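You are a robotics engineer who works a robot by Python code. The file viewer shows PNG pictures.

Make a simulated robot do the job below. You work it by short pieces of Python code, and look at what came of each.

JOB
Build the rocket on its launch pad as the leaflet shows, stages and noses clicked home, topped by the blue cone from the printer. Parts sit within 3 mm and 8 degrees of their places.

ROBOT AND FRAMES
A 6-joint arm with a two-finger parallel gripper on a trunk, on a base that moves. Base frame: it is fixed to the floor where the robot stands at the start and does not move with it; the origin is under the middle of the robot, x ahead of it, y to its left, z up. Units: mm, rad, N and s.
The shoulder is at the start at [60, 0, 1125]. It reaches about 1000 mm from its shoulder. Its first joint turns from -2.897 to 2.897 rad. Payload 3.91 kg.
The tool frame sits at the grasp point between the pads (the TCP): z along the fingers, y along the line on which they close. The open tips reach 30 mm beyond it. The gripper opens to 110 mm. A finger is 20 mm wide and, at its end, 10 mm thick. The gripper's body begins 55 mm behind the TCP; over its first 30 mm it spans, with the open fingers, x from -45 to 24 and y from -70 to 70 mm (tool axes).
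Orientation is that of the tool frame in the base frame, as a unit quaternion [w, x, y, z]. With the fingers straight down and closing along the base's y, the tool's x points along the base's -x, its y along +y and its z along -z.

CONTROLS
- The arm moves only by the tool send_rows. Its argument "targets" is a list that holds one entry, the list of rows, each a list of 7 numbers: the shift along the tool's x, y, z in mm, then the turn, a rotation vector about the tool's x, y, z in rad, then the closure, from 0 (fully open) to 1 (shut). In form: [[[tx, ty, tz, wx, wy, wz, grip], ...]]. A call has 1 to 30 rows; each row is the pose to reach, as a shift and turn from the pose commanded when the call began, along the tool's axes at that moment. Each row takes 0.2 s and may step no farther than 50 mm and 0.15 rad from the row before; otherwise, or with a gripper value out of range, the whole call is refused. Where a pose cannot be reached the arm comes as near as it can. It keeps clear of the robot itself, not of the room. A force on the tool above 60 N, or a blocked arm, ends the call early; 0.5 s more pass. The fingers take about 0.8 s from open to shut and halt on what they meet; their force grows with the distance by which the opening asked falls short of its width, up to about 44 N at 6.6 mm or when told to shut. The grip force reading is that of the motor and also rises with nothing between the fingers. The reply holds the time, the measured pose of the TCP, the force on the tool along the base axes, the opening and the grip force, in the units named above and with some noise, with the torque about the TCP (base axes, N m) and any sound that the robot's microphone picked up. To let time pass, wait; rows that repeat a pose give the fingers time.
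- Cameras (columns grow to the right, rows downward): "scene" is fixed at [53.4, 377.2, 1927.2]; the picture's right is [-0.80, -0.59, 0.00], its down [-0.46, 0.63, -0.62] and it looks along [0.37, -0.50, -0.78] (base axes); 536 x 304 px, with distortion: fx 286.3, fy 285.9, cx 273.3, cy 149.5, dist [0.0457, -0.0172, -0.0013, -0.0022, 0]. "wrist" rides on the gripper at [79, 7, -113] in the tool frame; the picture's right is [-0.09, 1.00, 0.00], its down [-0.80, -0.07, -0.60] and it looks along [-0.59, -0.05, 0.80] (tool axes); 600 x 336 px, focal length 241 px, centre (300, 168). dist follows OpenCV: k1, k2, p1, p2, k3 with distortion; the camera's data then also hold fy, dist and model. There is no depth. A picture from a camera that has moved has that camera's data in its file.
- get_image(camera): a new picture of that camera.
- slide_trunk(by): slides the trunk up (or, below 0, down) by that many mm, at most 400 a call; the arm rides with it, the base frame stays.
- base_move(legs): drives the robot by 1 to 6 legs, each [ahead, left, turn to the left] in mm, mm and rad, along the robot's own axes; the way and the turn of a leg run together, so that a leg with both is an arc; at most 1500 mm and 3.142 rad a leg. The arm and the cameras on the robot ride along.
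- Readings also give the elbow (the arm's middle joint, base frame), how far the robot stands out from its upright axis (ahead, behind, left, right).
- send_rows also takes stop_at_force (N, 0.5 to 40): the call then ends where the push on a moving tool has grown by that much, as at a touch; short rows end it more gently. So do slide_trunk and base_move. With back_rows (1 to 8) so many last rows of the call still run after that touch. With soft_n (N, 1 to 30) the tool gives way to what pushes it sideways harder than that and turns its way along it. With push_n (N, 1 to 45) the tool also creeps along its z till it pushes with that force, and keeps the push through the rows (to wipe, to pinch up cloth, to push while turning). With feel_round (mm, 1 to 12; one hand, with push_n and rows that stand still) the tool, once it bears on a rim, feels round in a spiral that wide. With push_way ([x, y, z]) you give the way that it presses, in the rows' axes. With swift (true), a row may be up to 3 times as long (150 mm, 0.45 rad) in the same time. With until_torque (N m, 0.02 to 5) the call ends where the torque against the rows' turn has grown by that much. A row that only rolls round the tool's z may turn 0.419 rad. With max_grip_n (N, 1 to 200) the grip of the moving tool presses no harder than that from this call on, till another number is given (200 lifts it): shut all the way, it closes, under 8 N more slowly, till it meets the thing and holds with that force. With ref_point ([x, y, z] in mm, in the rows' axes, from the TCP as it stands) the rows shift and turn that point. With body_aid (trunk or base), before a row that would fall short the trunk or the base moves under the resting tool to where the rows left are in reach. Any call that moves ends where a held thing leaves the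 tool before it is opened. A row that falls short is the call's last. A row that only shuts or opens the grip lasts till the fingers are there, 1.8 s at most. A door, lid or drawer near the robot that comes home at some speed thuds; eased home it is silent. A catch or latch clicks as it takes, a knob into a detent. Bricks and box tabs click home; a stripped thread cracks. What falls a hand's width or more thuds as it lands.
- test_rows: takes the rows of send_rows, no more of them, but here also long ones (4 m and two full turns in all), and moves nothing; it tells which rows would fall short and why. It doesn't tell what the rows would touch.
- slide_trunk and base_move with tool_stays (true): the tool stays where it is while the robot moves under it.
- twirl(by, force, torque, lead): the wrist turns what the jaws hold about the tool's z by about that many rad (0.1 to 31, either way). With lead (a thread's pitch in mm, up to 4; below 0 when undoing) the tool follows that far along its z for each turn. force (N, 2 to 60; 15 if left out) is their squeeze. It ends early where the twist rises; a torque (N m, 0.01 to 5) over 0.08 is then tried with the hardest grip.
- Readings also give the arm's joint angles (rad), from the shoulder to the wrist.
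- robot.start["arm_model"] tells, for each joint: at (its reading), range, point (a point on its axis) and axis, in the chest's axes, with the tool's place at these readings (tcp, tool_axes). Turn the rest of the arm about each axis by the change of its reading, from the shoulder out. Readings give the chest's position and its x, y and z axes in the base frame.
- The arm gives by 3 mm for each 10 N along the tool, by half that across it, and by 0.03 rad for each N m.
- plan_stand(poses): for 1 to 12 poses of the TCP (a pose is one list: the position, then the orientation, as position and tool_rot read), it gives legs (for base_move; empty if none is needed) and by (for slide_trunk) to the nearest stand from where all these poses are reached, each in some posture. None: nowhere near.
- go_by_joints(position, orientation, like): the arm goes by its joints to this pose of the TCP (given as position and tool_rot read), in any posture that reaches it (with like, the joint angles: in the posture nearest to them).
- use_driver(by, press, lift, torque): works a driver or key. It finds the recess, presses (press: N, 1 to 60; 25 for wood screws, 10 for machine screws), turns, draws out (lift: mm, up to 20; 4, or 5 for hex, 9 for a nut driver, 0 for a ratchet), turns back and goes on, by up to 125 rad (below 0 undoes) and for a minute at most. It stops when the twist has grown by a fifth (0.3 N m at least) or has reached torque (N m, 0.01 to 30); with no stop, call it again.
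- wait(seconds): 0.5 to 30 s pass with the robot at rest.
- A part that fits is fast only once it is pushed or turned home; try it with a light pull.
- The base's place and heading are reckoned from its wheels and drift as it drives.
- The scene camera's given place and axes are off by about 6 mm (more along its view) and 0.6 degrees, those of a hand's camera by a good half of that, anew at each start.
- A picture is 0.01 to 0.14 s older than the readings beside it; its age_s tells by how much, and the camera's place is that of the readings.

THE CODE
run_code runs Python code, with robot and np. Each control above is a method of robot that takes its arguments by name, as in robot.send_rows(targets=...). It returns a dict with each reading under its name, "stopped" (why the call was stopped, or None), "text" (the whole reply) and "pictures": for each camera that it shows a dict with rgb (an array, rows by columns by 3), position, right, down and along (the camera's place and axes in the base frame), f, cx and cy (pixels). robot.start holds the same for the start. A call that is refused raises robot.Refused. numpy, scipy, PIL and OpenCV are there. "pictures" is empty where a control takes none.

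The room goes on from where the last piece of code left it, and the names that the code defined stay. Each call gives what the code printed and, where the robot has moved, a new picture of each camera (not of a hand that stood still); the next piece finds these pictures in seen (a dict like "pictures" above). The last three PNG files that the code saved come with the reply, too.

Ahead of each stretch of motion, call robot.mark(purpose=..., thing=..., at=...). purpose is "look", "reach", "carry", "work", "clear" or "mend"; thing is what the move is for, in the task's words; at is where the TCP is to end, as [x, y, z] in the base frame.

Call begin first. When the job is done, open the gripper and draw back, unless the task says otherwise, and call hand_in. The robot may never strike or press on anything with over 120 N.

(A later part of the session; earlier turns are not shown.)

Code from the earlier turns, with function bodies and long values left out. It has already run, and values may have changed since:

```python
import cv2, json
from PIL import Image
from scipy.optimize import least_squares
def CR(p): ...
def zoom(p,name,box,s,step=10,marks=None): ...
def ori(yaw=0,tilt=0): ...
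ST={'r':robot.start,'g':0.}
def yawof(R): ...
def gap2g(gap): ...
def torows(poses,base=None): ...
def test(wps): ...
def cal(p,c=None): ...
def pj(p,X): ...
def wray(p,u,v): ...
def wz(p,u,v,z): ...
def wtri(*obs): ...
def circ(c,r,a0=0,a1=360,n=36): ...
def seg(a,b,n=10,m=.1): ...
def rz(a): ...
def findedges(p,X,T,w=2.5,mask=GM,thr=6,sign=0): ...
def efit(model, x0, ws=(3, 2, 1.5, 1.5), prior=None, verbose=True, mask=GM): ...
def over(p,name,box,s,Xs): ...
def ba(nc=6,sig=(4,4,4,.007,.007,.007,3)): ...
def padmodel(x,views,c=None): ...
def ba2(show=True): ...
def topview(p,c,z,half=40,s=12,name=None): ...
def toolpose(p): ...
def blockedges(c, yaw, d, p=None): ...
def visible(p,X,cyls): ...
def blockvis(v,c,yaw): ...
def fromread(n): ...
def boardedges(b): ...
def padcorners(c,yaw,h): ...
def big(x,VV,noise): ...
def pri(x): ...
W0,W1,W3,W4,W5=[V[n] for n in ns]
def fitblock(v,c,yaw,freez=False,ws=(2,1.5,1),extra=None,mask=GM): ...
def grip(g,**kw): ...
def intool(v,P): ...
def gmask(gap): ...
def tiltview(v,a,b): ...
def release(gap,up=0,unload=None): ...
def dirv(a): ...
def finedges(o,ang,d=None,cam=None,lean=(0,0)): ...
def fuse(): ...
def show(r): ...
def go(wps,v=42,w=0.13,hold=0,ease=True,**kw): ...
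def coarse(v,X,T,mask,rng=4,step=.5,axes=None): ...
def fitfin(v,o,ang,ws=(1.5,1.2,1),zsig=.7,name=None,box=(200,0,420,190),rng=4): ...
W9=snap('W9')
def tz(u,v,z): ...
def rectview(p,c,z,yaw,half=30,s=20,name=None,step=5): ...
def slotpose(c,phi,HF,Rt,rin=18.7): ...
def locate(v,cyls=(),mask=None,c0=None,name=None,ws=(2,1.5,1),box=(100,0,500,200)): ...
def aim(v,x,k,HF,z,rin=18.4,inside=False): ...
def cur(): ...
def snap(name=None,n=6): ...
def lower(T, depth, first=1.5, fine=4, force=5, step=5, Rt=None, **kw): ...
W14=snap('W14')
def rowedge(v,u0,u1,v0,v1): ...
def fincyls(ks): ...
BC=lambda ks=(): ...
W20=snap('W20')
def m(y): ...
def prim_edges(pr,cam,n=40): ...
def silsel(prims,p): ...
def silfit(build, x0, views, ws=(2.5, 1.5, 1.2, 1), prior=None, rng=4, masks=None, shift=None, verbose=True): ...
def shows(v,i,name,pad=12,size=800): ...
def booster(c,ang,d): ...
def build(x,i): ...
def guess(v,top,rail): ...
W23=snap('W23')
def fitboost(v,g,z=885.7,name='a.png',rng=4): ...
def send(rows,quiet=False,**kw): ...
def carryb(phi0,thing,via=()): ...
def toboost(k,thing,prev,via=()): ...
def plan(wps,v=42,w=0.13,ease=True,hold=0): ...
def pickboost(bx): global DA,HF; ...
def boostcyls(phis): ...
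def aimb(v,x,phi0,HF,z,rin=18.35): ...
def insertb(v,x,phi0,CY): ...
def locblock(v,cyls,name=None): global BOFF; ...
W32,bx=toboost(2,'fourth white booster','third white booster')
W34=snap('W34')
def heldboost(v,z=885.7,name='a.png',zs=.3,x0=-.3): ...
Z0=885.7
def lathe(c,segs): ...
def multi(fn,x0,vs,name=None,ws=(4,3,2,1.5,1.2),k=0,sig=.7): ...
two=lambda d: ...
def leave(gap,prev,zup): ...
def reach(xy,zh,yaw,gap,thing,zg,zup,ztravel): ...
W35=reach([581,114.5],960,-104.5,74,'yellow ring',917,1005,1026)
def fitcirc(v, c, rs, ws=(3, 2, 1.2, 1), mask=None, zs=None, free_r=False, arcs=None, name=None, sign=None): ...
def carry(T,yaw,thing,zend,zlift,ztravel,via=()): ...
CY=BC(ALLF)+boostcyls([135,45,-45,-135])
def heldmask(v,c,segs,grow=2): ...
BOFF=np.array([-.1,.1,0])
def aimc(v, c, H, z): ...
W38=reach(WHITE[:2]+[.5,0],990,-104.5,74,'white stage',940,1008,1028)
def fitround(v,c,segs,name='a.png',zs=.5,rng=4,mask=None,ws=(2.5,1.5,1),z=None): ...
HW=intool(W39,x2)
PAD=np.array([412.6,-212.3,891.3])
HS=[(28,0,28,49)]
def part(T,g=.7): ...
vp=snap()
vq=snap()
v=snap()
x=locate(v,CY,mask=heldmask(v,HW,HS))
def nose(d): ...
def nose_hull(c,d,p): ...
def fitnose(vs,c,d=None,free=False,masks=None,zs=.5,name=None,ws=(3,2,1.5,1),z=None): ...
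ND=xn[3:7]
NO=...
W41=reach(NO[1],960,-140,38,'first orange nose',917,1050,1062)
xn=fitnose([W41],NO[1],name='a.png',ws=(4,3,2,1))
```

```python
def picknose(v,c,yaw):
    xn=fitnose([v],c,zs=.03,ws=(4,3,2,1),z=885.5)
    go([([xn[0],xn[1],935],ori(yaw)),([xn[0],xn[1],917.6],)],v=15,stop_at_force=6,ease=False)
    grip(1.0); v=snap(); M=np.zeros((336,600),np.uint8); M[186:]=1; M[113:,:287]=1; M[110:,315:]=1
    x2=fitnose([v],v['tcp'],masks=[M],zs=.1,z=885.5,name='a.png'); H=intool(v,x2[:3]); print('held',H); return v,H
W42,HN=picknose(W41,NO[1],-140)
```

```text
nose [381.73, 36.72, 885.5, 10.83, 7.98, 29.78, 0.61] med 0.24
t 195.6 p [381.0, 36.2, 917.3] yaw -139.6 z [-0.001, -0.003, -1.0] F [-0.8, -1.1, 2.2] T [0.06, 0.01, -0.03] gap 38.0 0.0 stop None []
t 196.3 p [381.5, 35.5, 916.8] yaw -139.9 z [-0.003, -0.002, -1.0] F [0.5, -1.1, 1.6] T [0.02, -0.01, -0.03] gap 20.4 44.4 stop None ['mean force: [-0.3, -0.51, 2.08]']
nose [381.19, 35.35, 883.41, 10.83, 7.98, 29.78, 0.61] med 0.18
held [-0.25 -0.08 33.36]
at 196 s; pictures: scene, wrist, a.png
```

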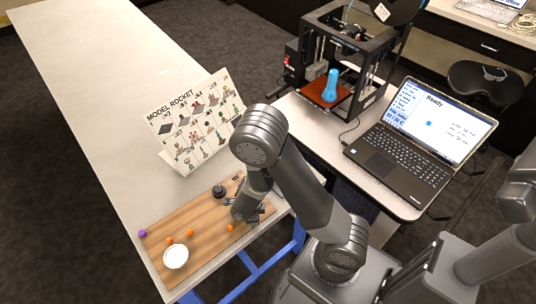

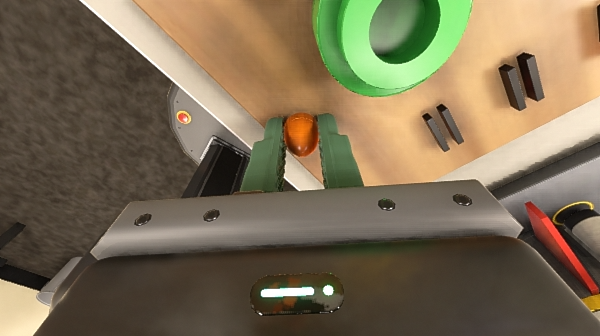

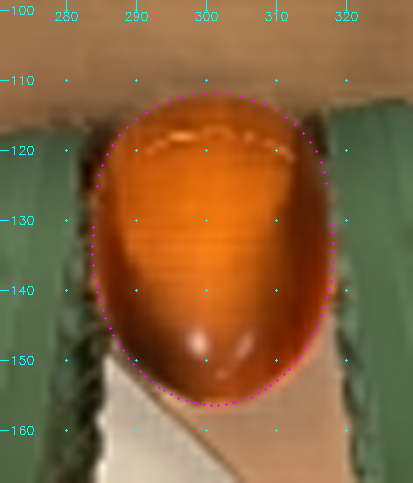

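```python
def heldnose(v,z):
    e=rowedge(v,298,303,106,116); H=tz(300.5,e,z)-[10.9,0,0]; H[1]=0; print('row',round(e,2),'held',H); return H
HN=heldnose(W42,30.8)
BYAW=-15.3
def carrynose(phi0,thing):
    phi=BYAW+phi0; Rt=ori(phi+180); c=PAD[:2]+42*dirv(phi); out=dirv(phi); p0,Rc=cur(); T=np.r_[c,0]-Rt.apply(HN)*[1,1,0]
    robot.mark(purpose='carry',thing=thing,at=[T[0],T[1],964+HN[2]])
    return T,Rt,out,p0
T,Rt,out,p0=carrynose(45,'first orange nose')
r=go([([p0[0],p0[1],975],),([p0[0]+8,p0[1]-25,1010],),([*(T[:2]+out*22+[0,15]),1030],Rt),([*(T[:2]+out*6),1020],),([*(T[:2]+out*1.5),1010],)],v=40,w=.14)
W43=snap('W43'); zoom(W43,'a.png',(200,20,400,190),7)
```

```text
row 112.44 held [ 0.38  0.   30.8 ]
t 198.8 p [451.3, -192.1, 1009.9] yaw -150.0 z [0.004, 0.0, -1.0] F [0.4, 0.4, 0.2] T [-0.01, -0.02, -0.02] gap 20.4 44.2 stop None []
at 199 s; pictures: scene, wrist, a.png
```

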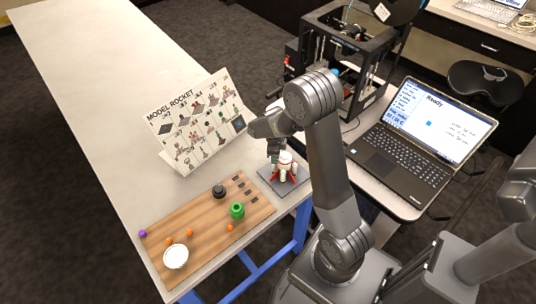

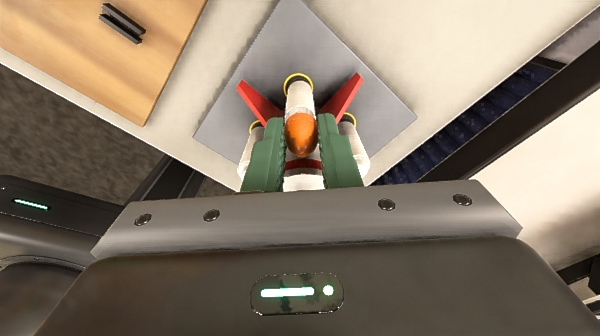

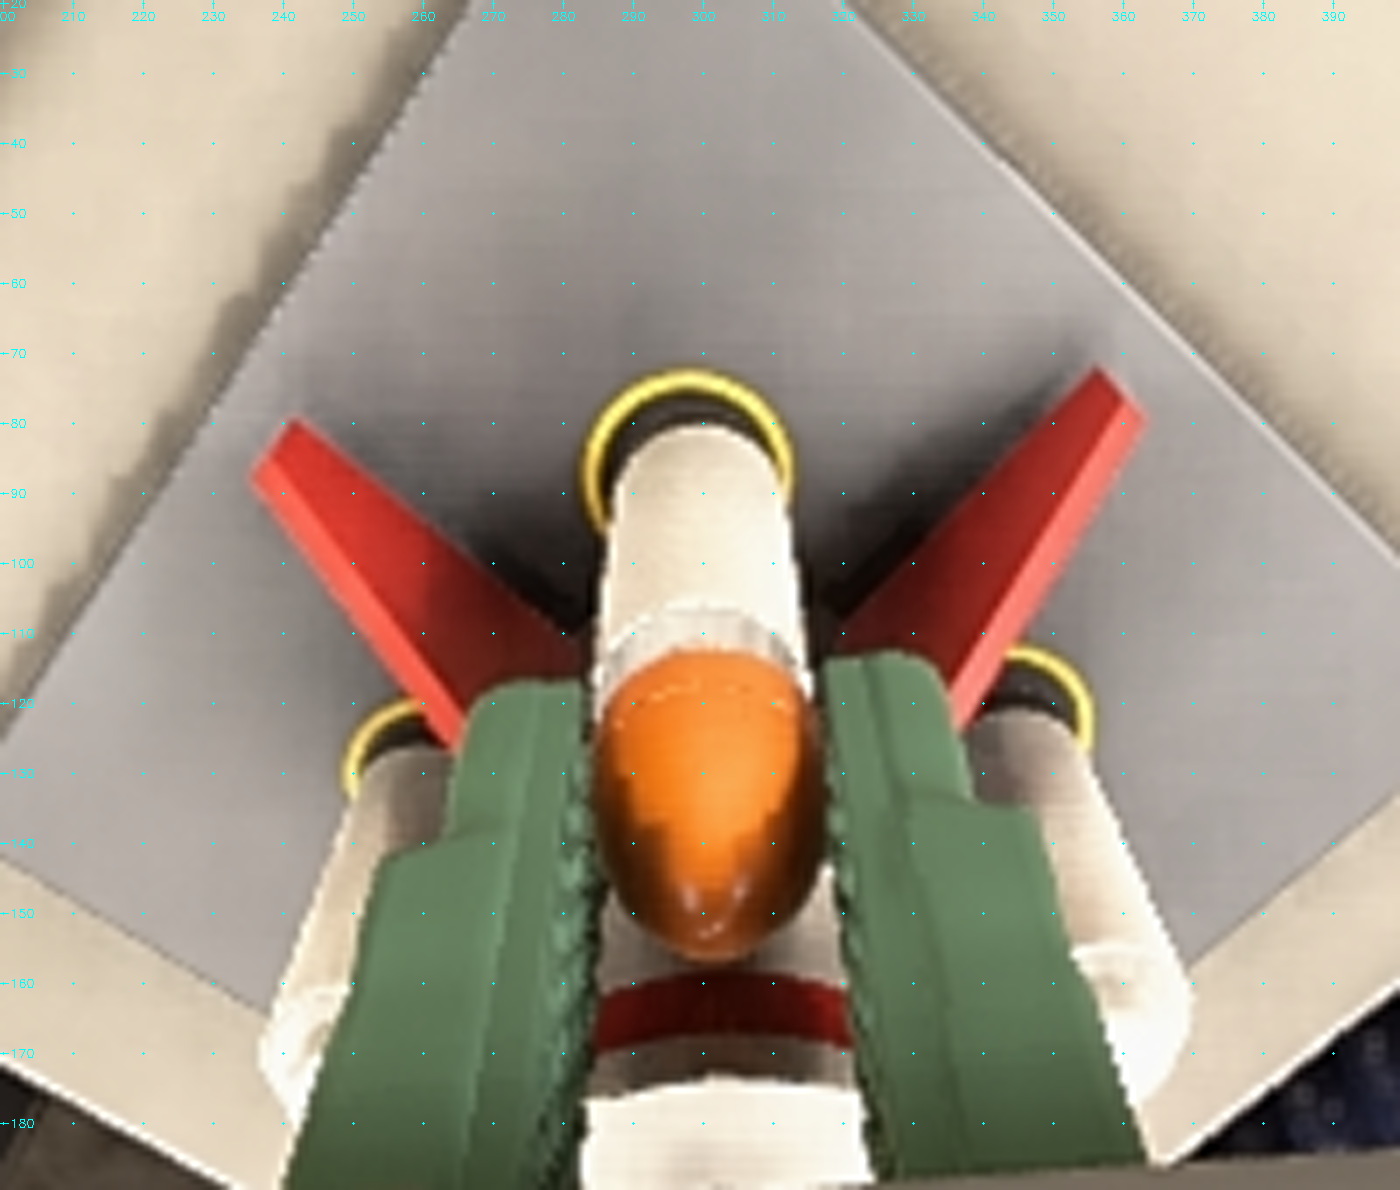

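```python
CY2=CY+[(PAD[0],PAD[1],29.5,948,1006),(PAD[0],PAD[1],16,1006,1017)]
NS=[(11,0,11,30)]
def locboost(v,phi0,name='a.png'):
    M=heldmask(v,HN,NS,1); x=locate(v,CY2,mask=M); phi=BYAW+phi0; c=np.r_[x[:2]+42*dirv(phi),x[2]+5.25]; p=cal(v); M=heldmask(v,HN,NS,.7)
    a=phi
    def m(y):
        X,T,_=prim_edges(('cyl',np.r_[y,0],11,c[2]+12,11,c[2]+62),p['position'],n=4)
        return [(p,X[8:],T[8:]),(p,*circ([y[0],y[1],c[2]+66.9],10.9,a-50,a+50,16)),(p,*circ([y[0],y[1],c[2]+6],11,a-50,a+50,1))]
    y=efit(m,c[:2],ws=(2,1.5,1),mask=M,prior=lambda y:(y-c[:2])/.7*.3)
    print('vs nominal',(rz(-phi)@np.r_[y-c[:2],0]).round(2))
    if name: over(p,name,(255,65,345,165),8,[q[1] for q in m(y)])
    return np.r_[y,c[2]+66.9]
c=locboost(W43,45); T=aimc(W43,c,HN,10)
```

```text
n 59 med 0.164 x [412.051, -212.931, 891.856, -14.258, -0.064, -0.752] sd [0.159, 0.106, 0.178, 0.062, 0.707, 1.039]
n 47 med 0.238 x [449.6, -192.121] sd [0.092, 0.081]
vs nominal [ 0.93 -0.53  0.  ]
shift [-2.19 -0.26 -5.1 ]
at 199 s; pictures: a.png
```

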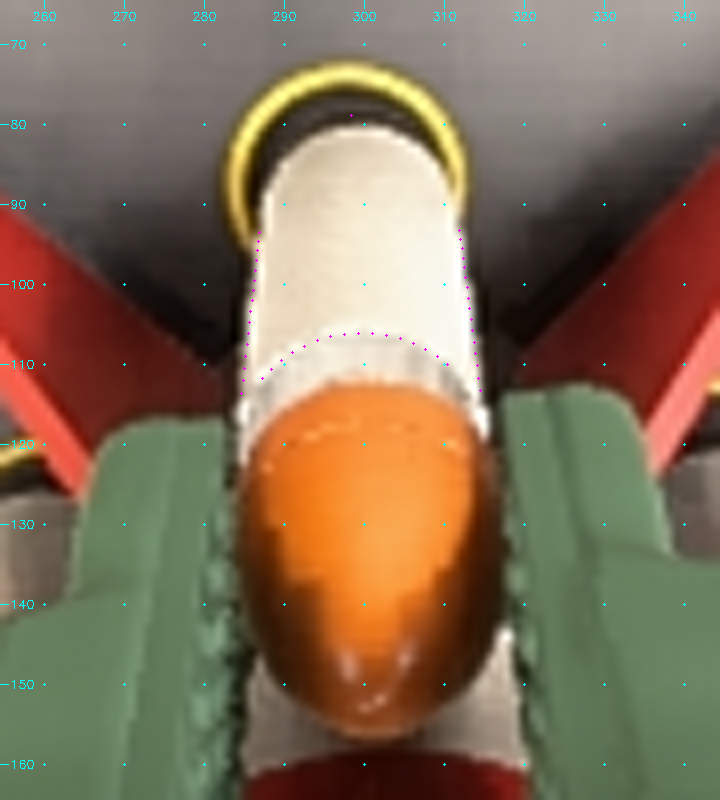

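```python
def seatnose(v,phi0):
    c=locboost(v,phi0,None); T=aimc(v,c,HN,10)
    go([(part(T,.75),)],v=3,ease=False,stop_at_force=5)
    v=snap(); c=locboost(v,phi0,'a.png'); T=aimc(v,c,HN,0)
    r=lower(part(T,.85),14,first=.7,force=6,step=2.5)
    v=snap(); x=locate(v,CY2,mask=heldmask(v,HN,NS,1)); print('above seat',(v['tcp'][2]-HN[2]-x[2]-72.15).round(2)); zoom(v,'b.png',(255,65,345,165),8)
    return v
v=seatnose(W43,45)
```

```text
n 59 med 0.164 x [412.051, -212.931, 891.856, -14.258, -0.064, -0.752] sd [0.159, 0.106, 0.178, 0.062, 0.707, 1.039]
n 47 med 0.238 x [449.6, -192.121] sd [0.092, 0.081]
vs nominal [ 0.93 -0.53  0.  ]
shift [-2.19 -0.26 -5.1 ]
t 199.8 p [448.7, -191.7, 1004.9] yaw -150.5 z [0.003, 0.002, -1.0] F [0.2, -0.5, -0.7] T [0.02, -0.02, -0.02] gap 20.4 43.8 stop None []
n 60 med 0.162 x [411.869, -212.953, 891.582, -14.387, -0.084, -0.742] sd [0.147, 0.101, 0.164, 0.058, 0.697, 1.013]
n 48 med 0.21 x [449.398, -192.278] sd [0.076, 0.059]
vs nominal [ 0.84 -0.64  0.  ]
shift [  0.27  -0.84 -10.39]
t 201.9 p [449.6, -192.4, 996.9] yaw -150.4 z [0.003, 0.003, -1.0] F [0.8, -0.3, -1.1] T [-0.01, -0.01, -0.03] gap 20.4 43.9 stop stopped in row 8: the force on the tool changed by as much as was asked; the commanded pose now lies on the row's line, as far along as the tool got ['heard: snap']
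n 58 med 0.145 x [412.426, -212.139, 891.347, -14.296, 0.114, -0.532] sd [0.116, 0.086, 0.132, 0.049, 0.615, 0.768]
above seat 2.64
at 202 s; pictures: scene, wrist, a.png, b.png
```

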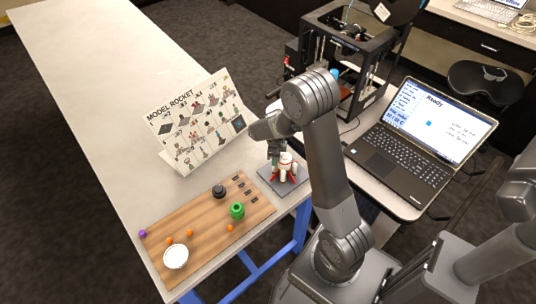

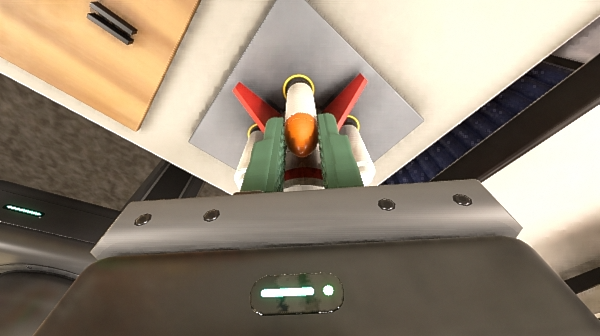

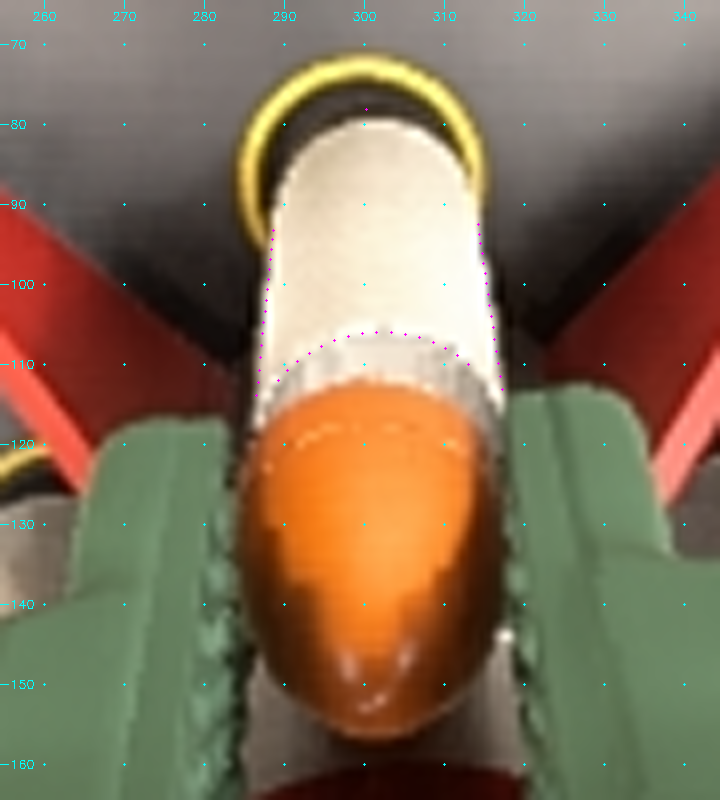

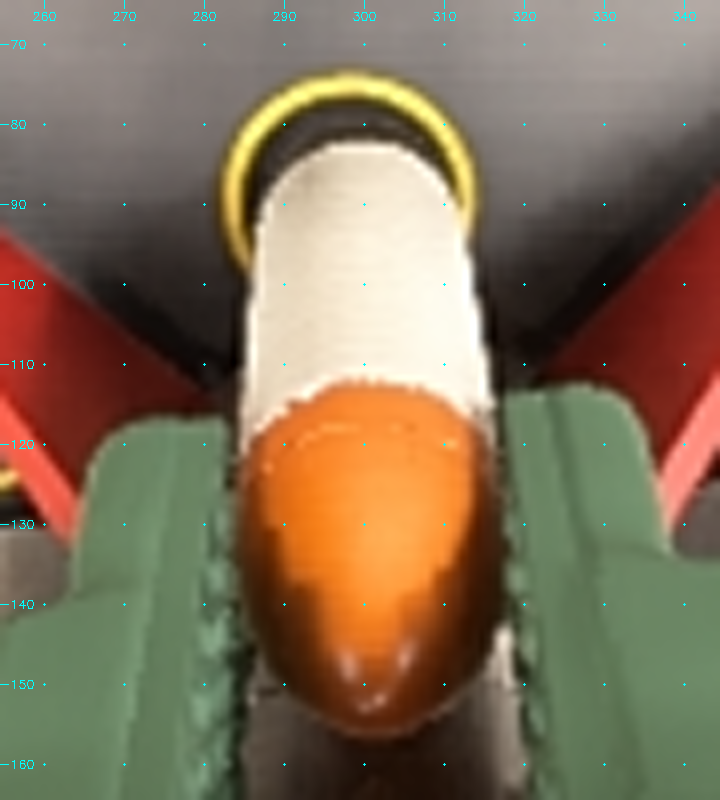

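```python
def presspull(thing,N,pull=5.5,meas=None):
    p0,_=cur(); robot.mark(purpose='work',thing=thing,at=p0.tolist())
    r=send([[0,0,0,0,0,0,1]]*5,push_n=N); a=snap(); ha=meas(a)
    u=r['force'][2]*.3*1.25
    r=send([[0,0,-u*.5,0,0,0,1],[0,0,-u,0,0,0,1],[0,0,-u-pull/2,0,0,0,1]]+[[0,0,-u-pull,0,0,0,1]]*3); b=snap(); hb=meas(b)
    print('height pressed',round(ha,2),'pulled',round(hb,2)); return a,b
def nosem(v): x=locate(v,CY2,mask=heldmask(v,HN,NS,1)); return v['tcp'][2]-HN[2]-x[2]-72.15
def two_(a,b,box,s=7,name='a.png'): Image.fromarray(np.hstack([cv2.resize(q['rgb'][box[1]:box[3],box[0]:box[2]],None,fx=s,fy=s,interpolation=cv2.INTER_CUBIC) for q in(a,b)])).save(name)
a,b=presspull('first orange nose',15,2.5,nosem); two_(a,b,(255,65,345,165))
```

```text
t 203.1 p [450.1, -191.4, 996.6] yaw -150.4 z [0.005, -0.002, -1.0] F [0.2, 0.6, 15.4] T [-0.09, 0.03, 0.01] gap 20.4 44.0 stop None ['mean force: [1.42, 0.55, 13.0]']
n 55 med 0.165 x [411.943, -212.251, 891.657, -14.381, -0.27, -0.942] sd [0.157, 0.105, 0.167, 0.066, 0.748, 1.183]
t 204.4 p [449.5, -192.5, 997.8] yaw -150.4 z [0.006, 0.004, -1.0] F [1.2, -0.7, -1.6] T [0.05, -0.1, 0.01] gap 20.4 44.0 stop None ['mean force: [0.61, 0.4, -1.13]']
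n 58 med 0.128 x [412.378, -212.696, 890.846, -14.348, 0.177, -0.446] sd [0.1, 0.077, 0.117, 0.044, 0.552, 0.646]
height pressed 1.99 pulled 4.03
at 204 s; pictures: scene, wrist, a.png
```

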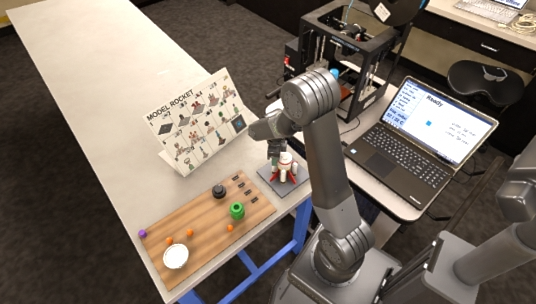

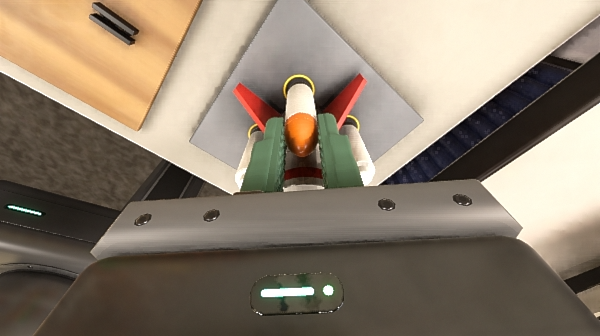

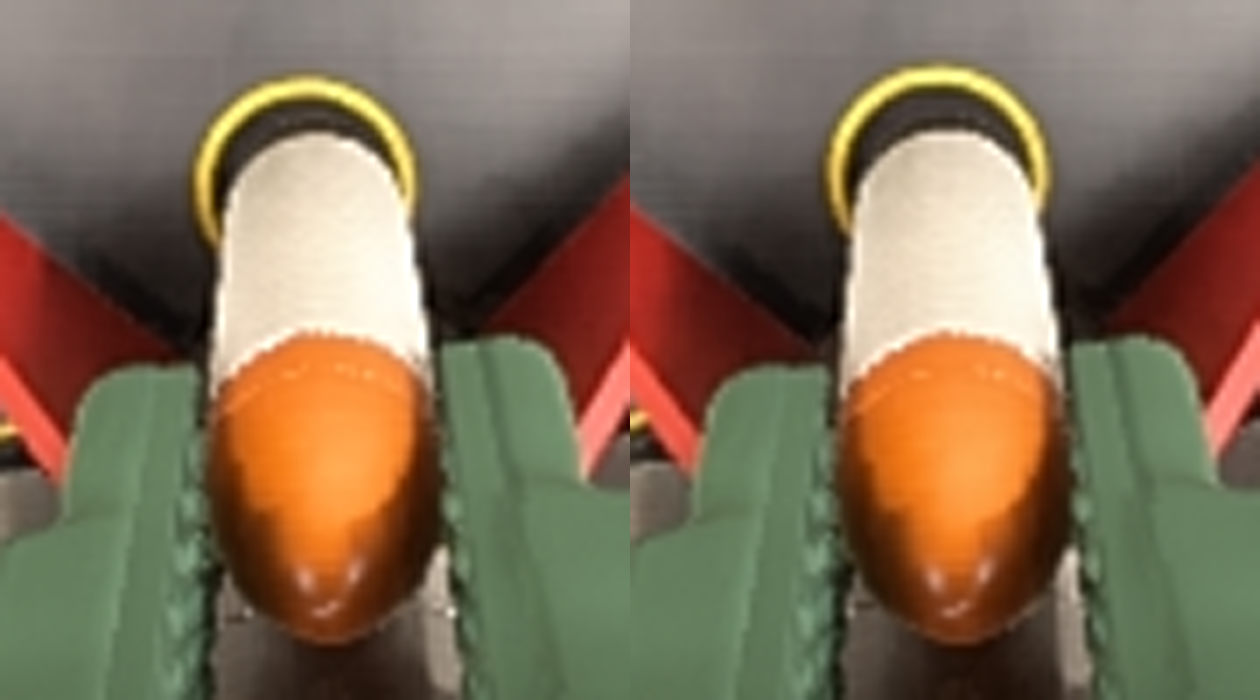

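```python
def setdown(d,gap,thing):
    p0,_=cur(); robot.mark(purpose='clear',thing=thing,at=[p0[0],p0[1],p0[2]+45])
    g=gap2g(gap); send([[0,0,d,0,0,0,1],[0,0,d,0,0,0,1],[0,0,d,0,0,0,g]])
def reachout(outdir,xy,zh,yaw,gap,thing,zg,zt):
    p0,Rc=cur(); xy=np.array(xy[:2],float); Rt=ori(yaw); d=xy-p0[:2]; d/=np.linalg.norm(d)
    robot.mark(purpose='reach',thing=thing,at=[xy[0],xy[1],zg])
    go([([p0[0],p0[1],p0[2]+32],),([*(p0[:2]+outdir*6),zt-8],),([*(p0[:2]+outdir*6+d*30),zt],),([*(xy-20*d),max(zh+40,1015)],Rt,gap2g(gap)),([xy[0],xy[1],zh],Rt)],v=46,w=.14)
    return snap()
setdown(2,30,'first orange nose')
W44=reachout(dirv(BYAW+45),NO[2],960,-70,38,'second orange nose',917,1050)
xn=fitnose([W44],NO[2],name='a.png',ws=(4,3,2,1),zs=3)
```

```text
t 205.9 p [449.6, -190.7, 996.6] yaw -150.3 z [0.001, 0.002, -1.0] F [-0.2, -0.9, 0.7] T [0.03, 0.0, -0.05] gap 29.6 0.0 stop None ['mean force: [0.32, -0.16, 0.23]']
t 209.9 p [432.3, 105.3, 960.5] yaw -70.1 z [-0.002, 0.0, -1.0] F [-0.5, -1.0, 0.1] T [-0.02, 0.01, 0.01] gap 37.6 0.0 stop None []
nose [433.35, 109.45, 886.43, 10.83, 7.98, 29.78, 0.61] med 0.08
at 210 s; pictures: scene, wrist, a.png
```

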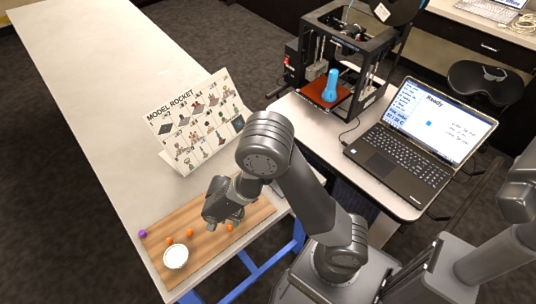

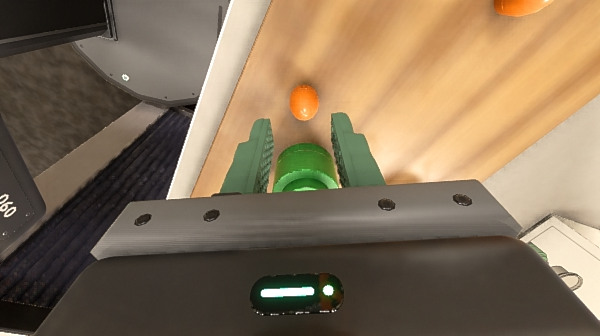

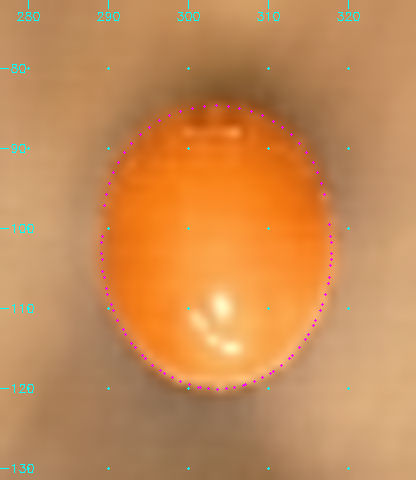

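```python
def picknose(v,c,yaw,g=.7):
    xn=fitnose([v],c,zs=.3,ws=(4,3,2,1),z=885.7); T=part(np.r_[xn[:2],918.0],g)
    go([([T[0],T[1],935],ori(yaw)),(T,)],v=15,stop_at_force=6,ease=False)
    grip(1.0); v=snap(); M=np.zeros((336,600),np.uint8); M[186:]=1; M[113:,:287]=1; M[110:,315:]=1
    x2=fitnose([v],v['tcp'],masks=[M],zs=.5,z=885.5,name='c.png'); H=intool(v,x2[:3]); print('fit held',H); return v,heldnose(v,v['tcp'][2]-885.8)
W45,HN=picknose(W44,NO[2],-70)
def tonose(phi0,thing,via=(),zt=1030):
    T,Rt,out,p0=carrynose(phi0,thing); d=T[:2]-p0[:2]; d/=np.linalg.norm(d)
    go([([p0[0],p0[1],975],),([*(p0[:2]+25*d),1010],),*via,([*(T[:2]+out*20-d*12),zt],Rt),([*(T[:2]+out*6),1020],),([*(T[:2]+out*1.8),1011],)],v=40,w=.14)
    return snap()
W46=tonose(135,'second orange nose'); c=locboost(W46,135); T=aimc(W46,c,HN,10)
```

```text
nose [433.4, 109.28, 886.01, 10.83, 7.98, 29.78, 0.61] med 0.07
t 212.0 p [434.8, 108.4, 917.6] yaw -70.0 z [-0.0, -0.0, -1.0] F [0.7, 1.0, 2.4] T [-0.03, -0.01, 0.01] gap 37.6 0.1 stop None []
t 212.8 p [432.9, 108.8, 918.6] yaw -70.0 z [-0.001, 0.001, -1.0] F [0.3, 0.2, 3.6] T [0.0, -0.01, 0.0] gap 20.7 44.4 stop None ['mean force: [-0.31, 0.23, 3.76]']
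nose [432.6, 109.92, 884.83, 10.83, 7.98, 29.78, 0.61] med 0.12
fit held [ 1.15  0.12 33.79]
row 114.83 held [-2.12  0.   32.81]
t 216.1 p [389.1, -172.5, 1010.4] yaw -60.3 z [-0.005, -0.002, -1.0] F [0.5, -0.1, 0.3] T [-0.01, 0.04, 0.0] gap 20.7 44.5 stop None []
n 57 med 0.152 x [413.139, -213.399, 892.627, -14.037, -0.438, 1.591] sd [0.179, 0.128, 0.196, 0.086, 0.776, 1.417]
n 36 med 0.143 x [392.263, -176.227] sd [0.055, 0.074]
vs nominal [ 0.63 -0.28  0.  ]
shift [ 2.28 -1.83 -2.76]
at 216 s; pictures: scene, wrist, c.png, a.png
```

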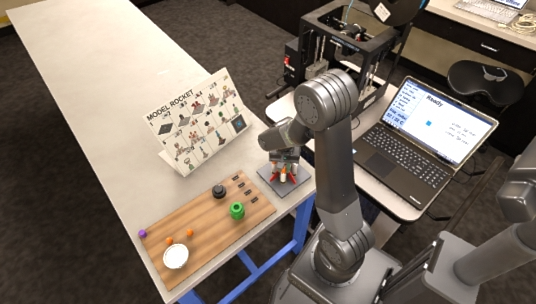

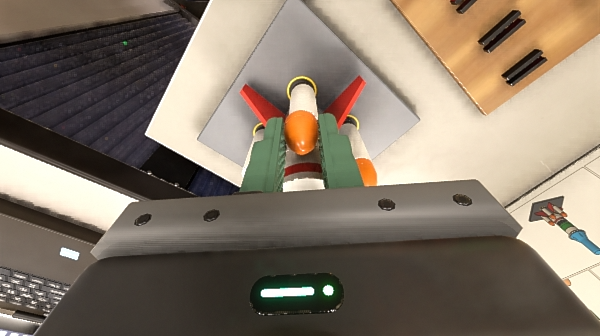

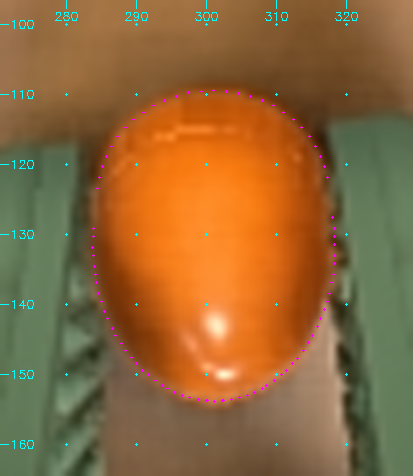

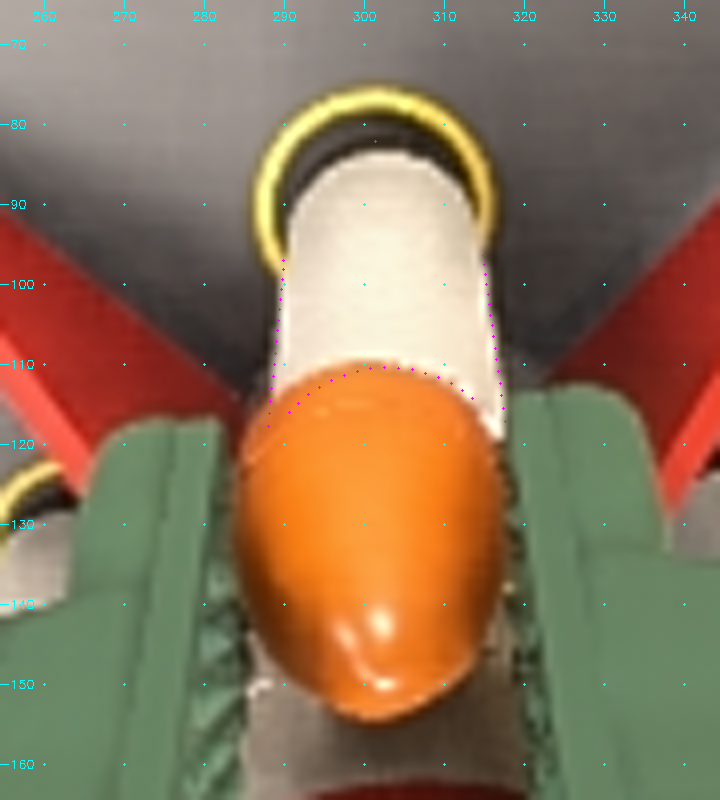

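```python
HN=heldnose(W46,32.8)
def locboost(v,phi0,name='a.png'):
    M=heldmask(v,HN,NS,1); x=locate(v,CY2,mask=M); phi=BYAW+phi0; c=np.r_[x[:2]+42.4*dirv(phi),x[2]+5.25]; p=cal(v); M=heldmask(v,HN,NS,1.2)
    def m(y):
        X,T,_=prim_edges(('cyl',np.r_[y,0],11,c[2]+12,11,c[2]+62),p['position'],n=4)
        return [(p,X[8:],T[8:]),(p,*circ([y[0],y[1],c[2]+66.9],10.9,phi-50,phi+50,16))]
    y=efit(m,c[:2],ws=(2,1.5,1),mask=M,prior=lambda y:np.r_[(y-c[:2])@dirv(phi)*3,(y-c[:2])@dirv(phi+90)*.4])
    print('vs nominal',(rz(-phi)@np.r_[y-c[:2],0]).round(2))
    if name: over(p,name,(255,65,345,165),8,[q[1] for q in m(y)])
    return np.r_[y,c[2]+66.9]
v=seatnose(W46,135)
```

```text
row 109.72 held [ 1.3  0.  32.8]
n 57 med 0.152 x [413.139, -213.399, 892.627, -14.037, -0.438, 1.591] sd [0.179, 0.128, 0.196, 0.086, 0.776, 1.417]
n 26 med 0.127 x [392.384, -176.376] sd [0.046, 0.065]
vs nominal [ 0.04 -0.31  0.  ]
shift [ 4.1  -4.95 -2.78]
t 217.0 p [391.4, -175.5, 1006.8] yaw -60.3 z [-0.006, -0.002, -1.0] F [-0.1, 0.0, -0.9] T [0.0, 0.03, 0.01] gap 20.7 44.3 stop None []
n 61 med 0.148 x [411.517, -212.392, 891.836, -14.405, -0.334, 0.209] sd [0.092, 0.109, 0.15, 0.062, 0.699, 0.649]
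n 48 med 0.127 x [390.954, -175.159] sd [0.033, 0.04]
vs nominal [ 0.13 -0.59  0.  ]
shift [  0.42  -0.76 -10.04]
t 219.2 p [393.0, -176.1, 997.3] yaw -60.3 z [-0.005, -0.005, -1.0] F [-0.9, -1.1, 2.0] T [-0.09, -0.05, -0.02] gap 20.7 44.3 stop stopped in row 8: the force on the tool changed by as much as was asked; the commanded pose now lies on the row's line, as far along as the tool got ['heard: snap']
n 53 med 0.124 x [412.364, -213.148, 891.949, -14.351, -0.374, 0.26] sd [0.077, 0.089, 0.122, 0.058, 0.594, 0.552]
above seat 0.41
at 219 s; pictures: scene, wrist, a.png, b.png
```

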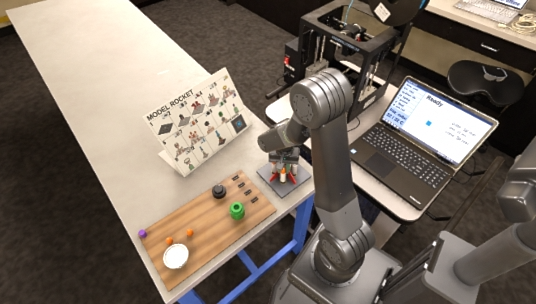

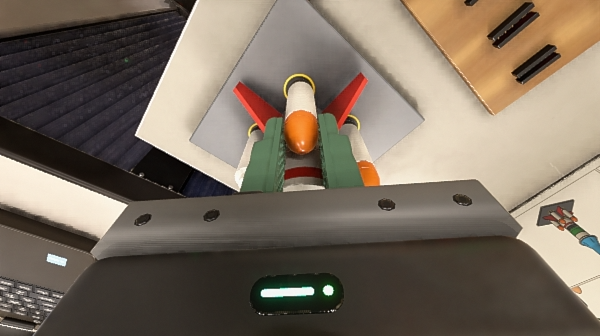

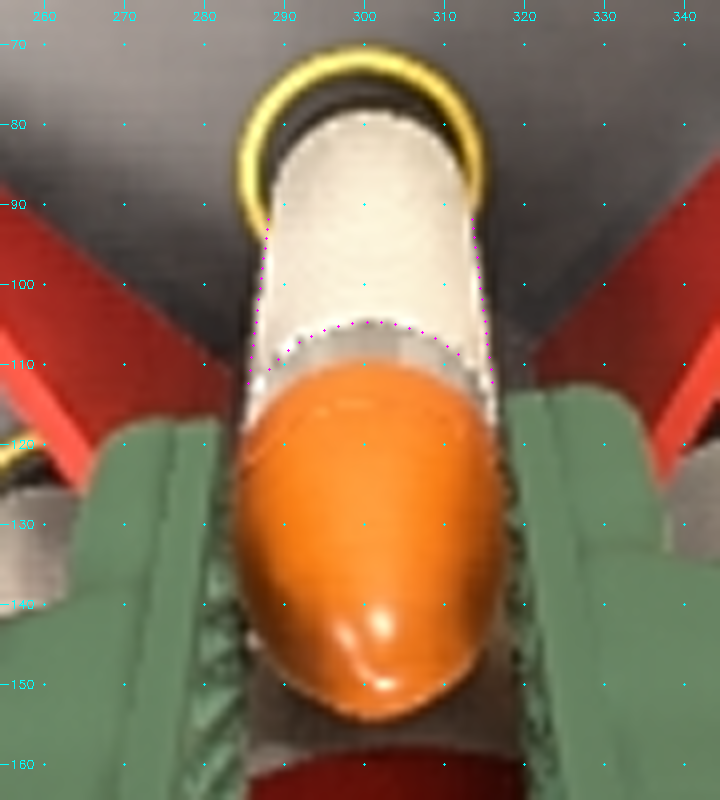

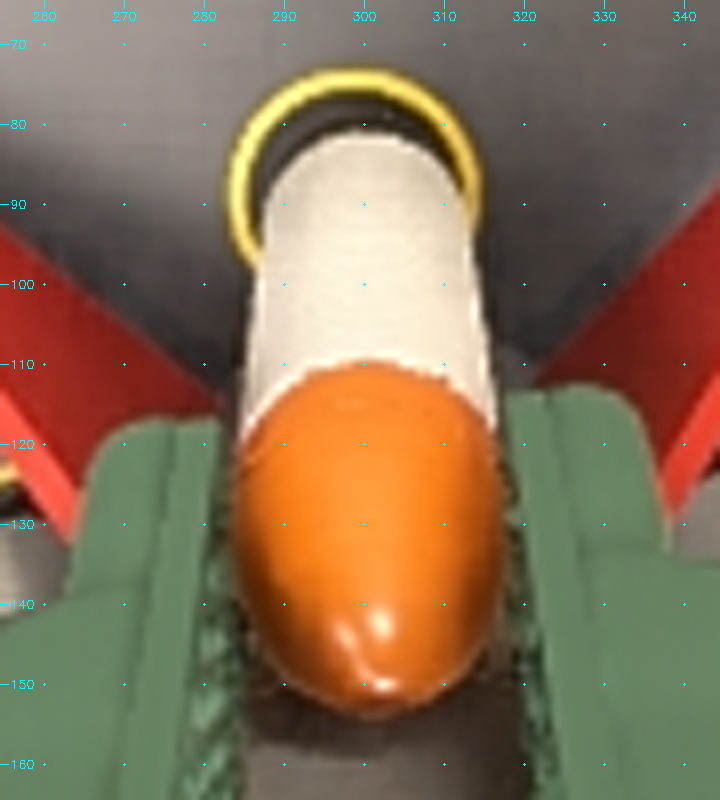

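```python
a,b=presspull('second orange nose',15,2.5,nosem); two_(a,b,(255,65,345,165))
```

```text
t 220.5 p [392.8, -175.1, 995.8] yaw -60.4 z [-0.002, -0.005, -1.0] F [-1.1, -0.8, 15.5] T [-0.12, 0.03, 0.01] gap 20.7 44.1 stop None ['mean force: [-0.77, -0.35, 12.61]']
n 53 med 0.092 x [412.288, -212.432, 891.009, -14.59, -0.271, 0.083] sd [0.052, 0.061, 0.084, 0.034, 0.419, 0.384]
t 221.8 p [393.8, -176.0, 999.0] yaw -60.3 z [-0.005, -0.002, -1.0] F [0.3, -2.5, -1.6] T [-0.05, -0.01, -0.01] gap 20.7 44.0 stop None ['mean force: [0.06, -1.2, -1.2]']
n 54 med 0.167 x [413.039, -212.913, 891.614, -14.107, -0.589, 2.262] sd [0.206, 0.134, 0.203, 0.108, 0.947, 1.867]
height pressed -0.13 pulled 2.48
at 222 s; pictures: scene, wrist, a.png
```

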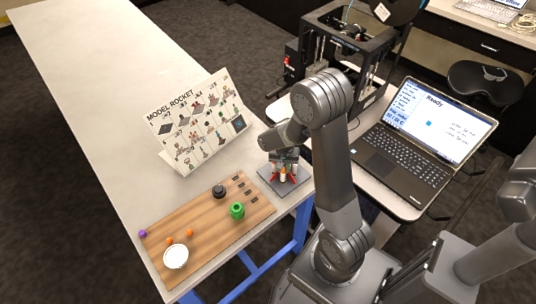

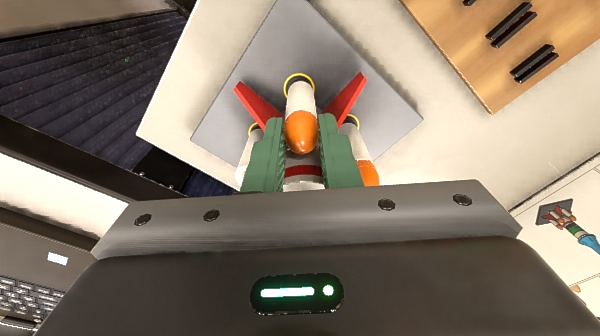

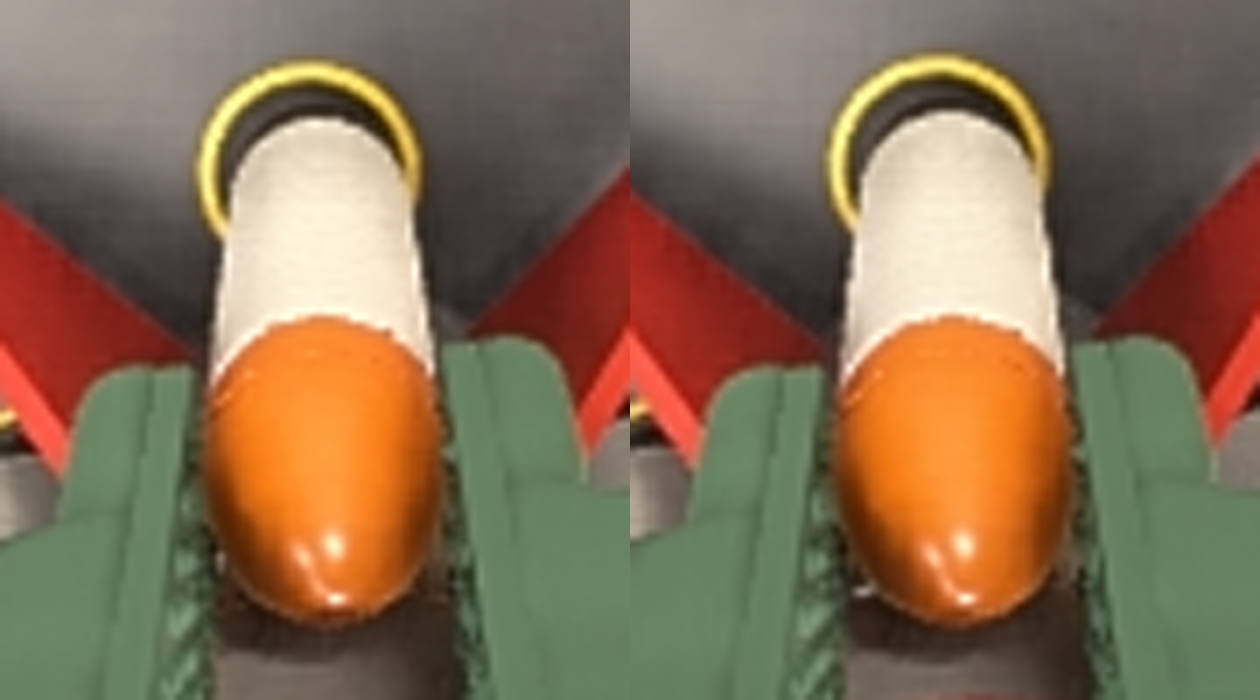

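```python
setdown(2.3,30,'second orange nose')
W47=reachout(dirv(BYAW+135),NO[3],960,10,38,'third orange nose',919,1045)
def picknose(v,c,yaw,g=.7):
    xn=fitnose([v],c,zs=.3,ws=(4,3,2,1),z=885.7,name='b.png'); T=part(np.r_[xn[:2],xn[2]+33.6],g)
    go([([T[0],T[1],935],ori(yaw)),(T,)],v=15,stop_at_force=6,ease=False)
    grip(1.0); v=snap(); M=np.zeros((336,600),np.uint8); M[186:]=1; M[113:,:287]=1; M[110:,315:]=1
    x2=fitnose([v],v['tcp'],masks=[M],zs=.5,z=885.5,name='c.png'); H=intool(v,x2[:3]); print('fit held',H); return v,H*[1,0,1]+[.15,0,-.8]
W48,HN=picknose(W47,NO[3],10)
```

```text
t 222.9 p [394.5, -175.4, 998.7] yaw -60.3 z [-0.006, -0.003, -1.0] F [-0.3, 1.0, -0.5] T [-0.01, 0.02, -0.02] gap 29.8 0.1 stop None ['mean force: [-0.27, -0.5, 0.17]']
t 226.7 p [542.3, 206.7, 958.0] yaw 9.8 z [0.006, -0.002, -1.0] F [-0.1, -0.6, -0.3] T [0.0, 0.01, 0.02] gap 37.8 0.1 stop None []
nose [542.6, 207.66, 885.13, 10.83, 7.98, 29.78, 0.61] med 0.19
t 228.7 p [541.2, 207.1, 919.7] yaw 10.0 z [-0.0, 0.0, -1.0] F [-0.3, 0.8, -0.9] T [0.01, 0.01, -0.03] gap 37.8 0.1 stop None []
t 229.5 p [541.3, 207.4, 919.8] yaw 10.0 z [-0.002, -0.0, -1.0] F [0.1, 0.0, -0.2] T [0.04, -0.01, -0.03] gap 20.7 44.1 stop None ['mean force: [-0.04, 0.16, -0.21]']
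nose [542.64, 207.47, 883.0, 10.83, 7.98, 29.78, 0.61] med 0.1
fit held [-1.35 -0.11 36.83]
at 230 s; pictures: scene, wrist, b.png, c.png
```

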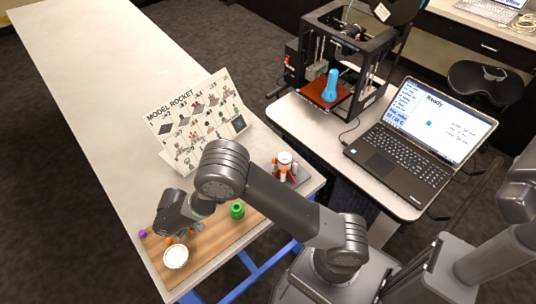

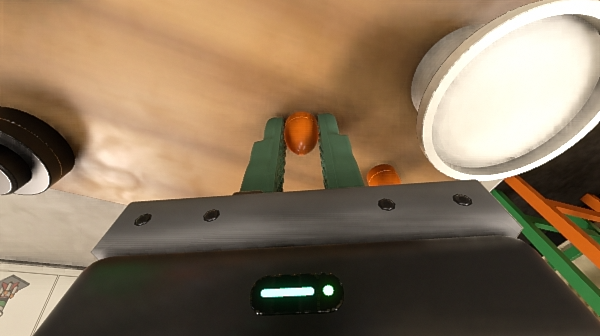

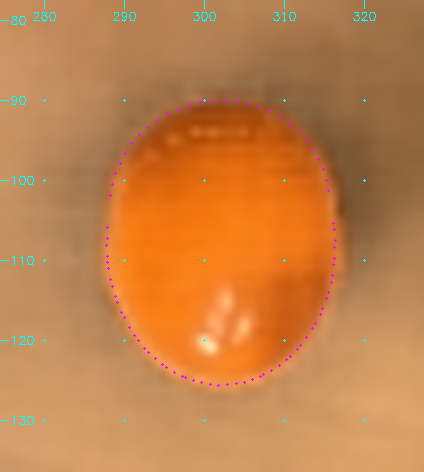

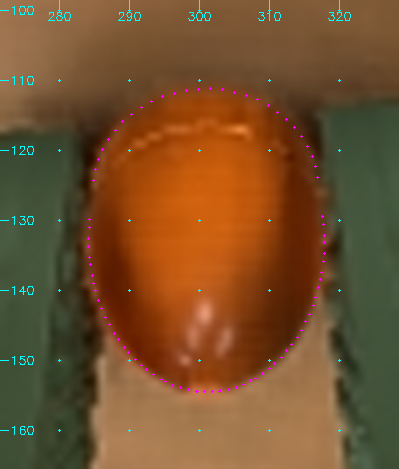

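```python
HN=np.array([-.5,0,34.8])
def tonose(phi0,thing,zt=1066):
    T,Rt,out,p0=carrynose(phi0,thing); d=T[:2]-p0[:2]; d/=np.linalg.norm(d); zh=978.5+HN[2]
    go([([p0[0],p0[1],975],),([*(p0[:2]+25*d),1010],),([*(T[:2]-d*150),zt],),([*(T[:2]+out*7),zt],Rt),([*(T[:2]+out*7),zh+22],),([*(T[:2]+out*2),zh],)],v=42,w=.14)
    return snap()
W49=tonose(-135,'third orange nose'); HN=heldnose(W49,34.8); c=locboost(W49,-135); T=aimc(W49,c,HN,10)
```

```text
t 234.0 p [374.7, -237.8, 1013.7] yaw 29.7 z [0.003, -0.001, -1.0] F [0.6, -0.2, -0.8] T [0.01, 0.04, -0.01] gap 20.7 44.2 stop None []
row 111.53 held [-0.77  0.   34.8 ]
n 42 med 0.047 x [413.857, -212.125, 891.509, -14.495, 0.281, 0.138] sd [0.049, 0.052, 0.084, 0.034, 0.305, 0.3]
n 45 med 0.142 x [376.405, -232.068] sd [0.04, 0.041]
vs nominal [ 0.01 -1.23  0.  ]
shift [ 0.93  5.37 -5.21]
at 234 s; pictures: scene, wrist, a.png
```

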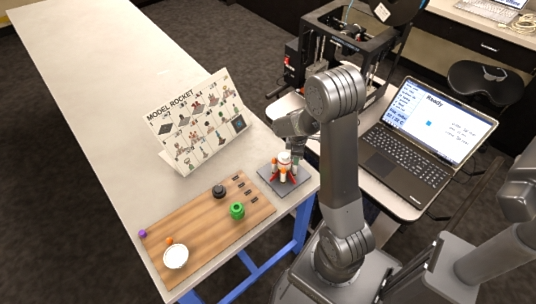

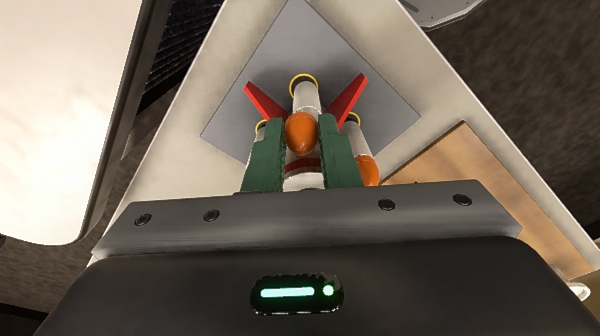

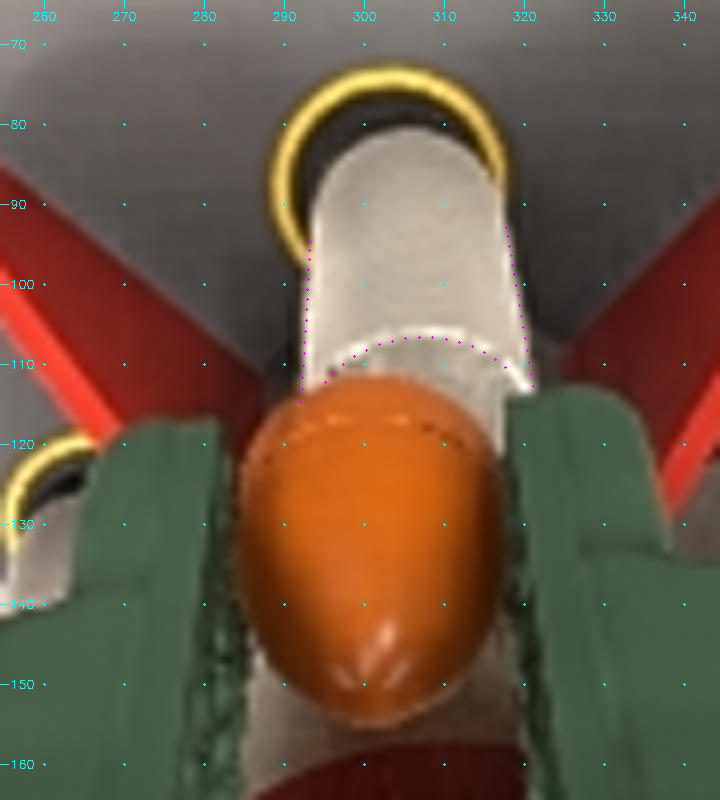

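```python
v=seatnose(W49,-135)
```

```text
n 42 med 0.047 x [413.857, -212.125, 891.509, -14.495, 0.281, 0.138] sd [0.049, 0.052, 0.084, 0.034, 0.305, 0.3]
n 45 med 0.142 x [376.405, -232.068] sd [0.04, 0.041]
vs nominal [ 0.01 -1.23  0.  ]
shift [ 0.93  5.37 -5.21]
t 235.0 p [375.0, -232.0, 1008.3] yaw 29.8 z [0.002, -0.001, -1.0] F [-0.8, 0.5, -0.4] T [-0.02, 0.0, 0.02] gap 20.7 44.3 stop None []
n 58 med 0.212 x [414.073, -211.228, 890.639, -14.39, 0.401, 1.573] sd [0.292, 0.153, 0.252, 0.081, 1.045, 2.359]
n 49 med 0.18 x [376.866, -231.665] sd [0.052, 0.048]
vs nominal [ 0.04 -0.68  0.  ]
shift [  1.12   0.01 -10.74]
t 237.1 p [375.4, -232.6, 1000.2] yaw 29.6 z [0.003, -0.005, -1.0] F [0.2, -0.7, 1.8] T [-0.06, -0.06, -0.02] gap 20.7 43.5 stop stopped in row 8: the force on the tool changed by as much as was asked; the commanded pose now lies on the row's line, as far along as the tool got ['heard: snap']
n 56 med 0.145 x [413.461, -213.092, 892.759, -14.246, -0.087, -0.233] sd [0.11, 0.1, 0.138, 0.076, 0.616, 0.652]
above seat 0.46
at 237 s; pictures: scene, wrist, a.png, b.png
```

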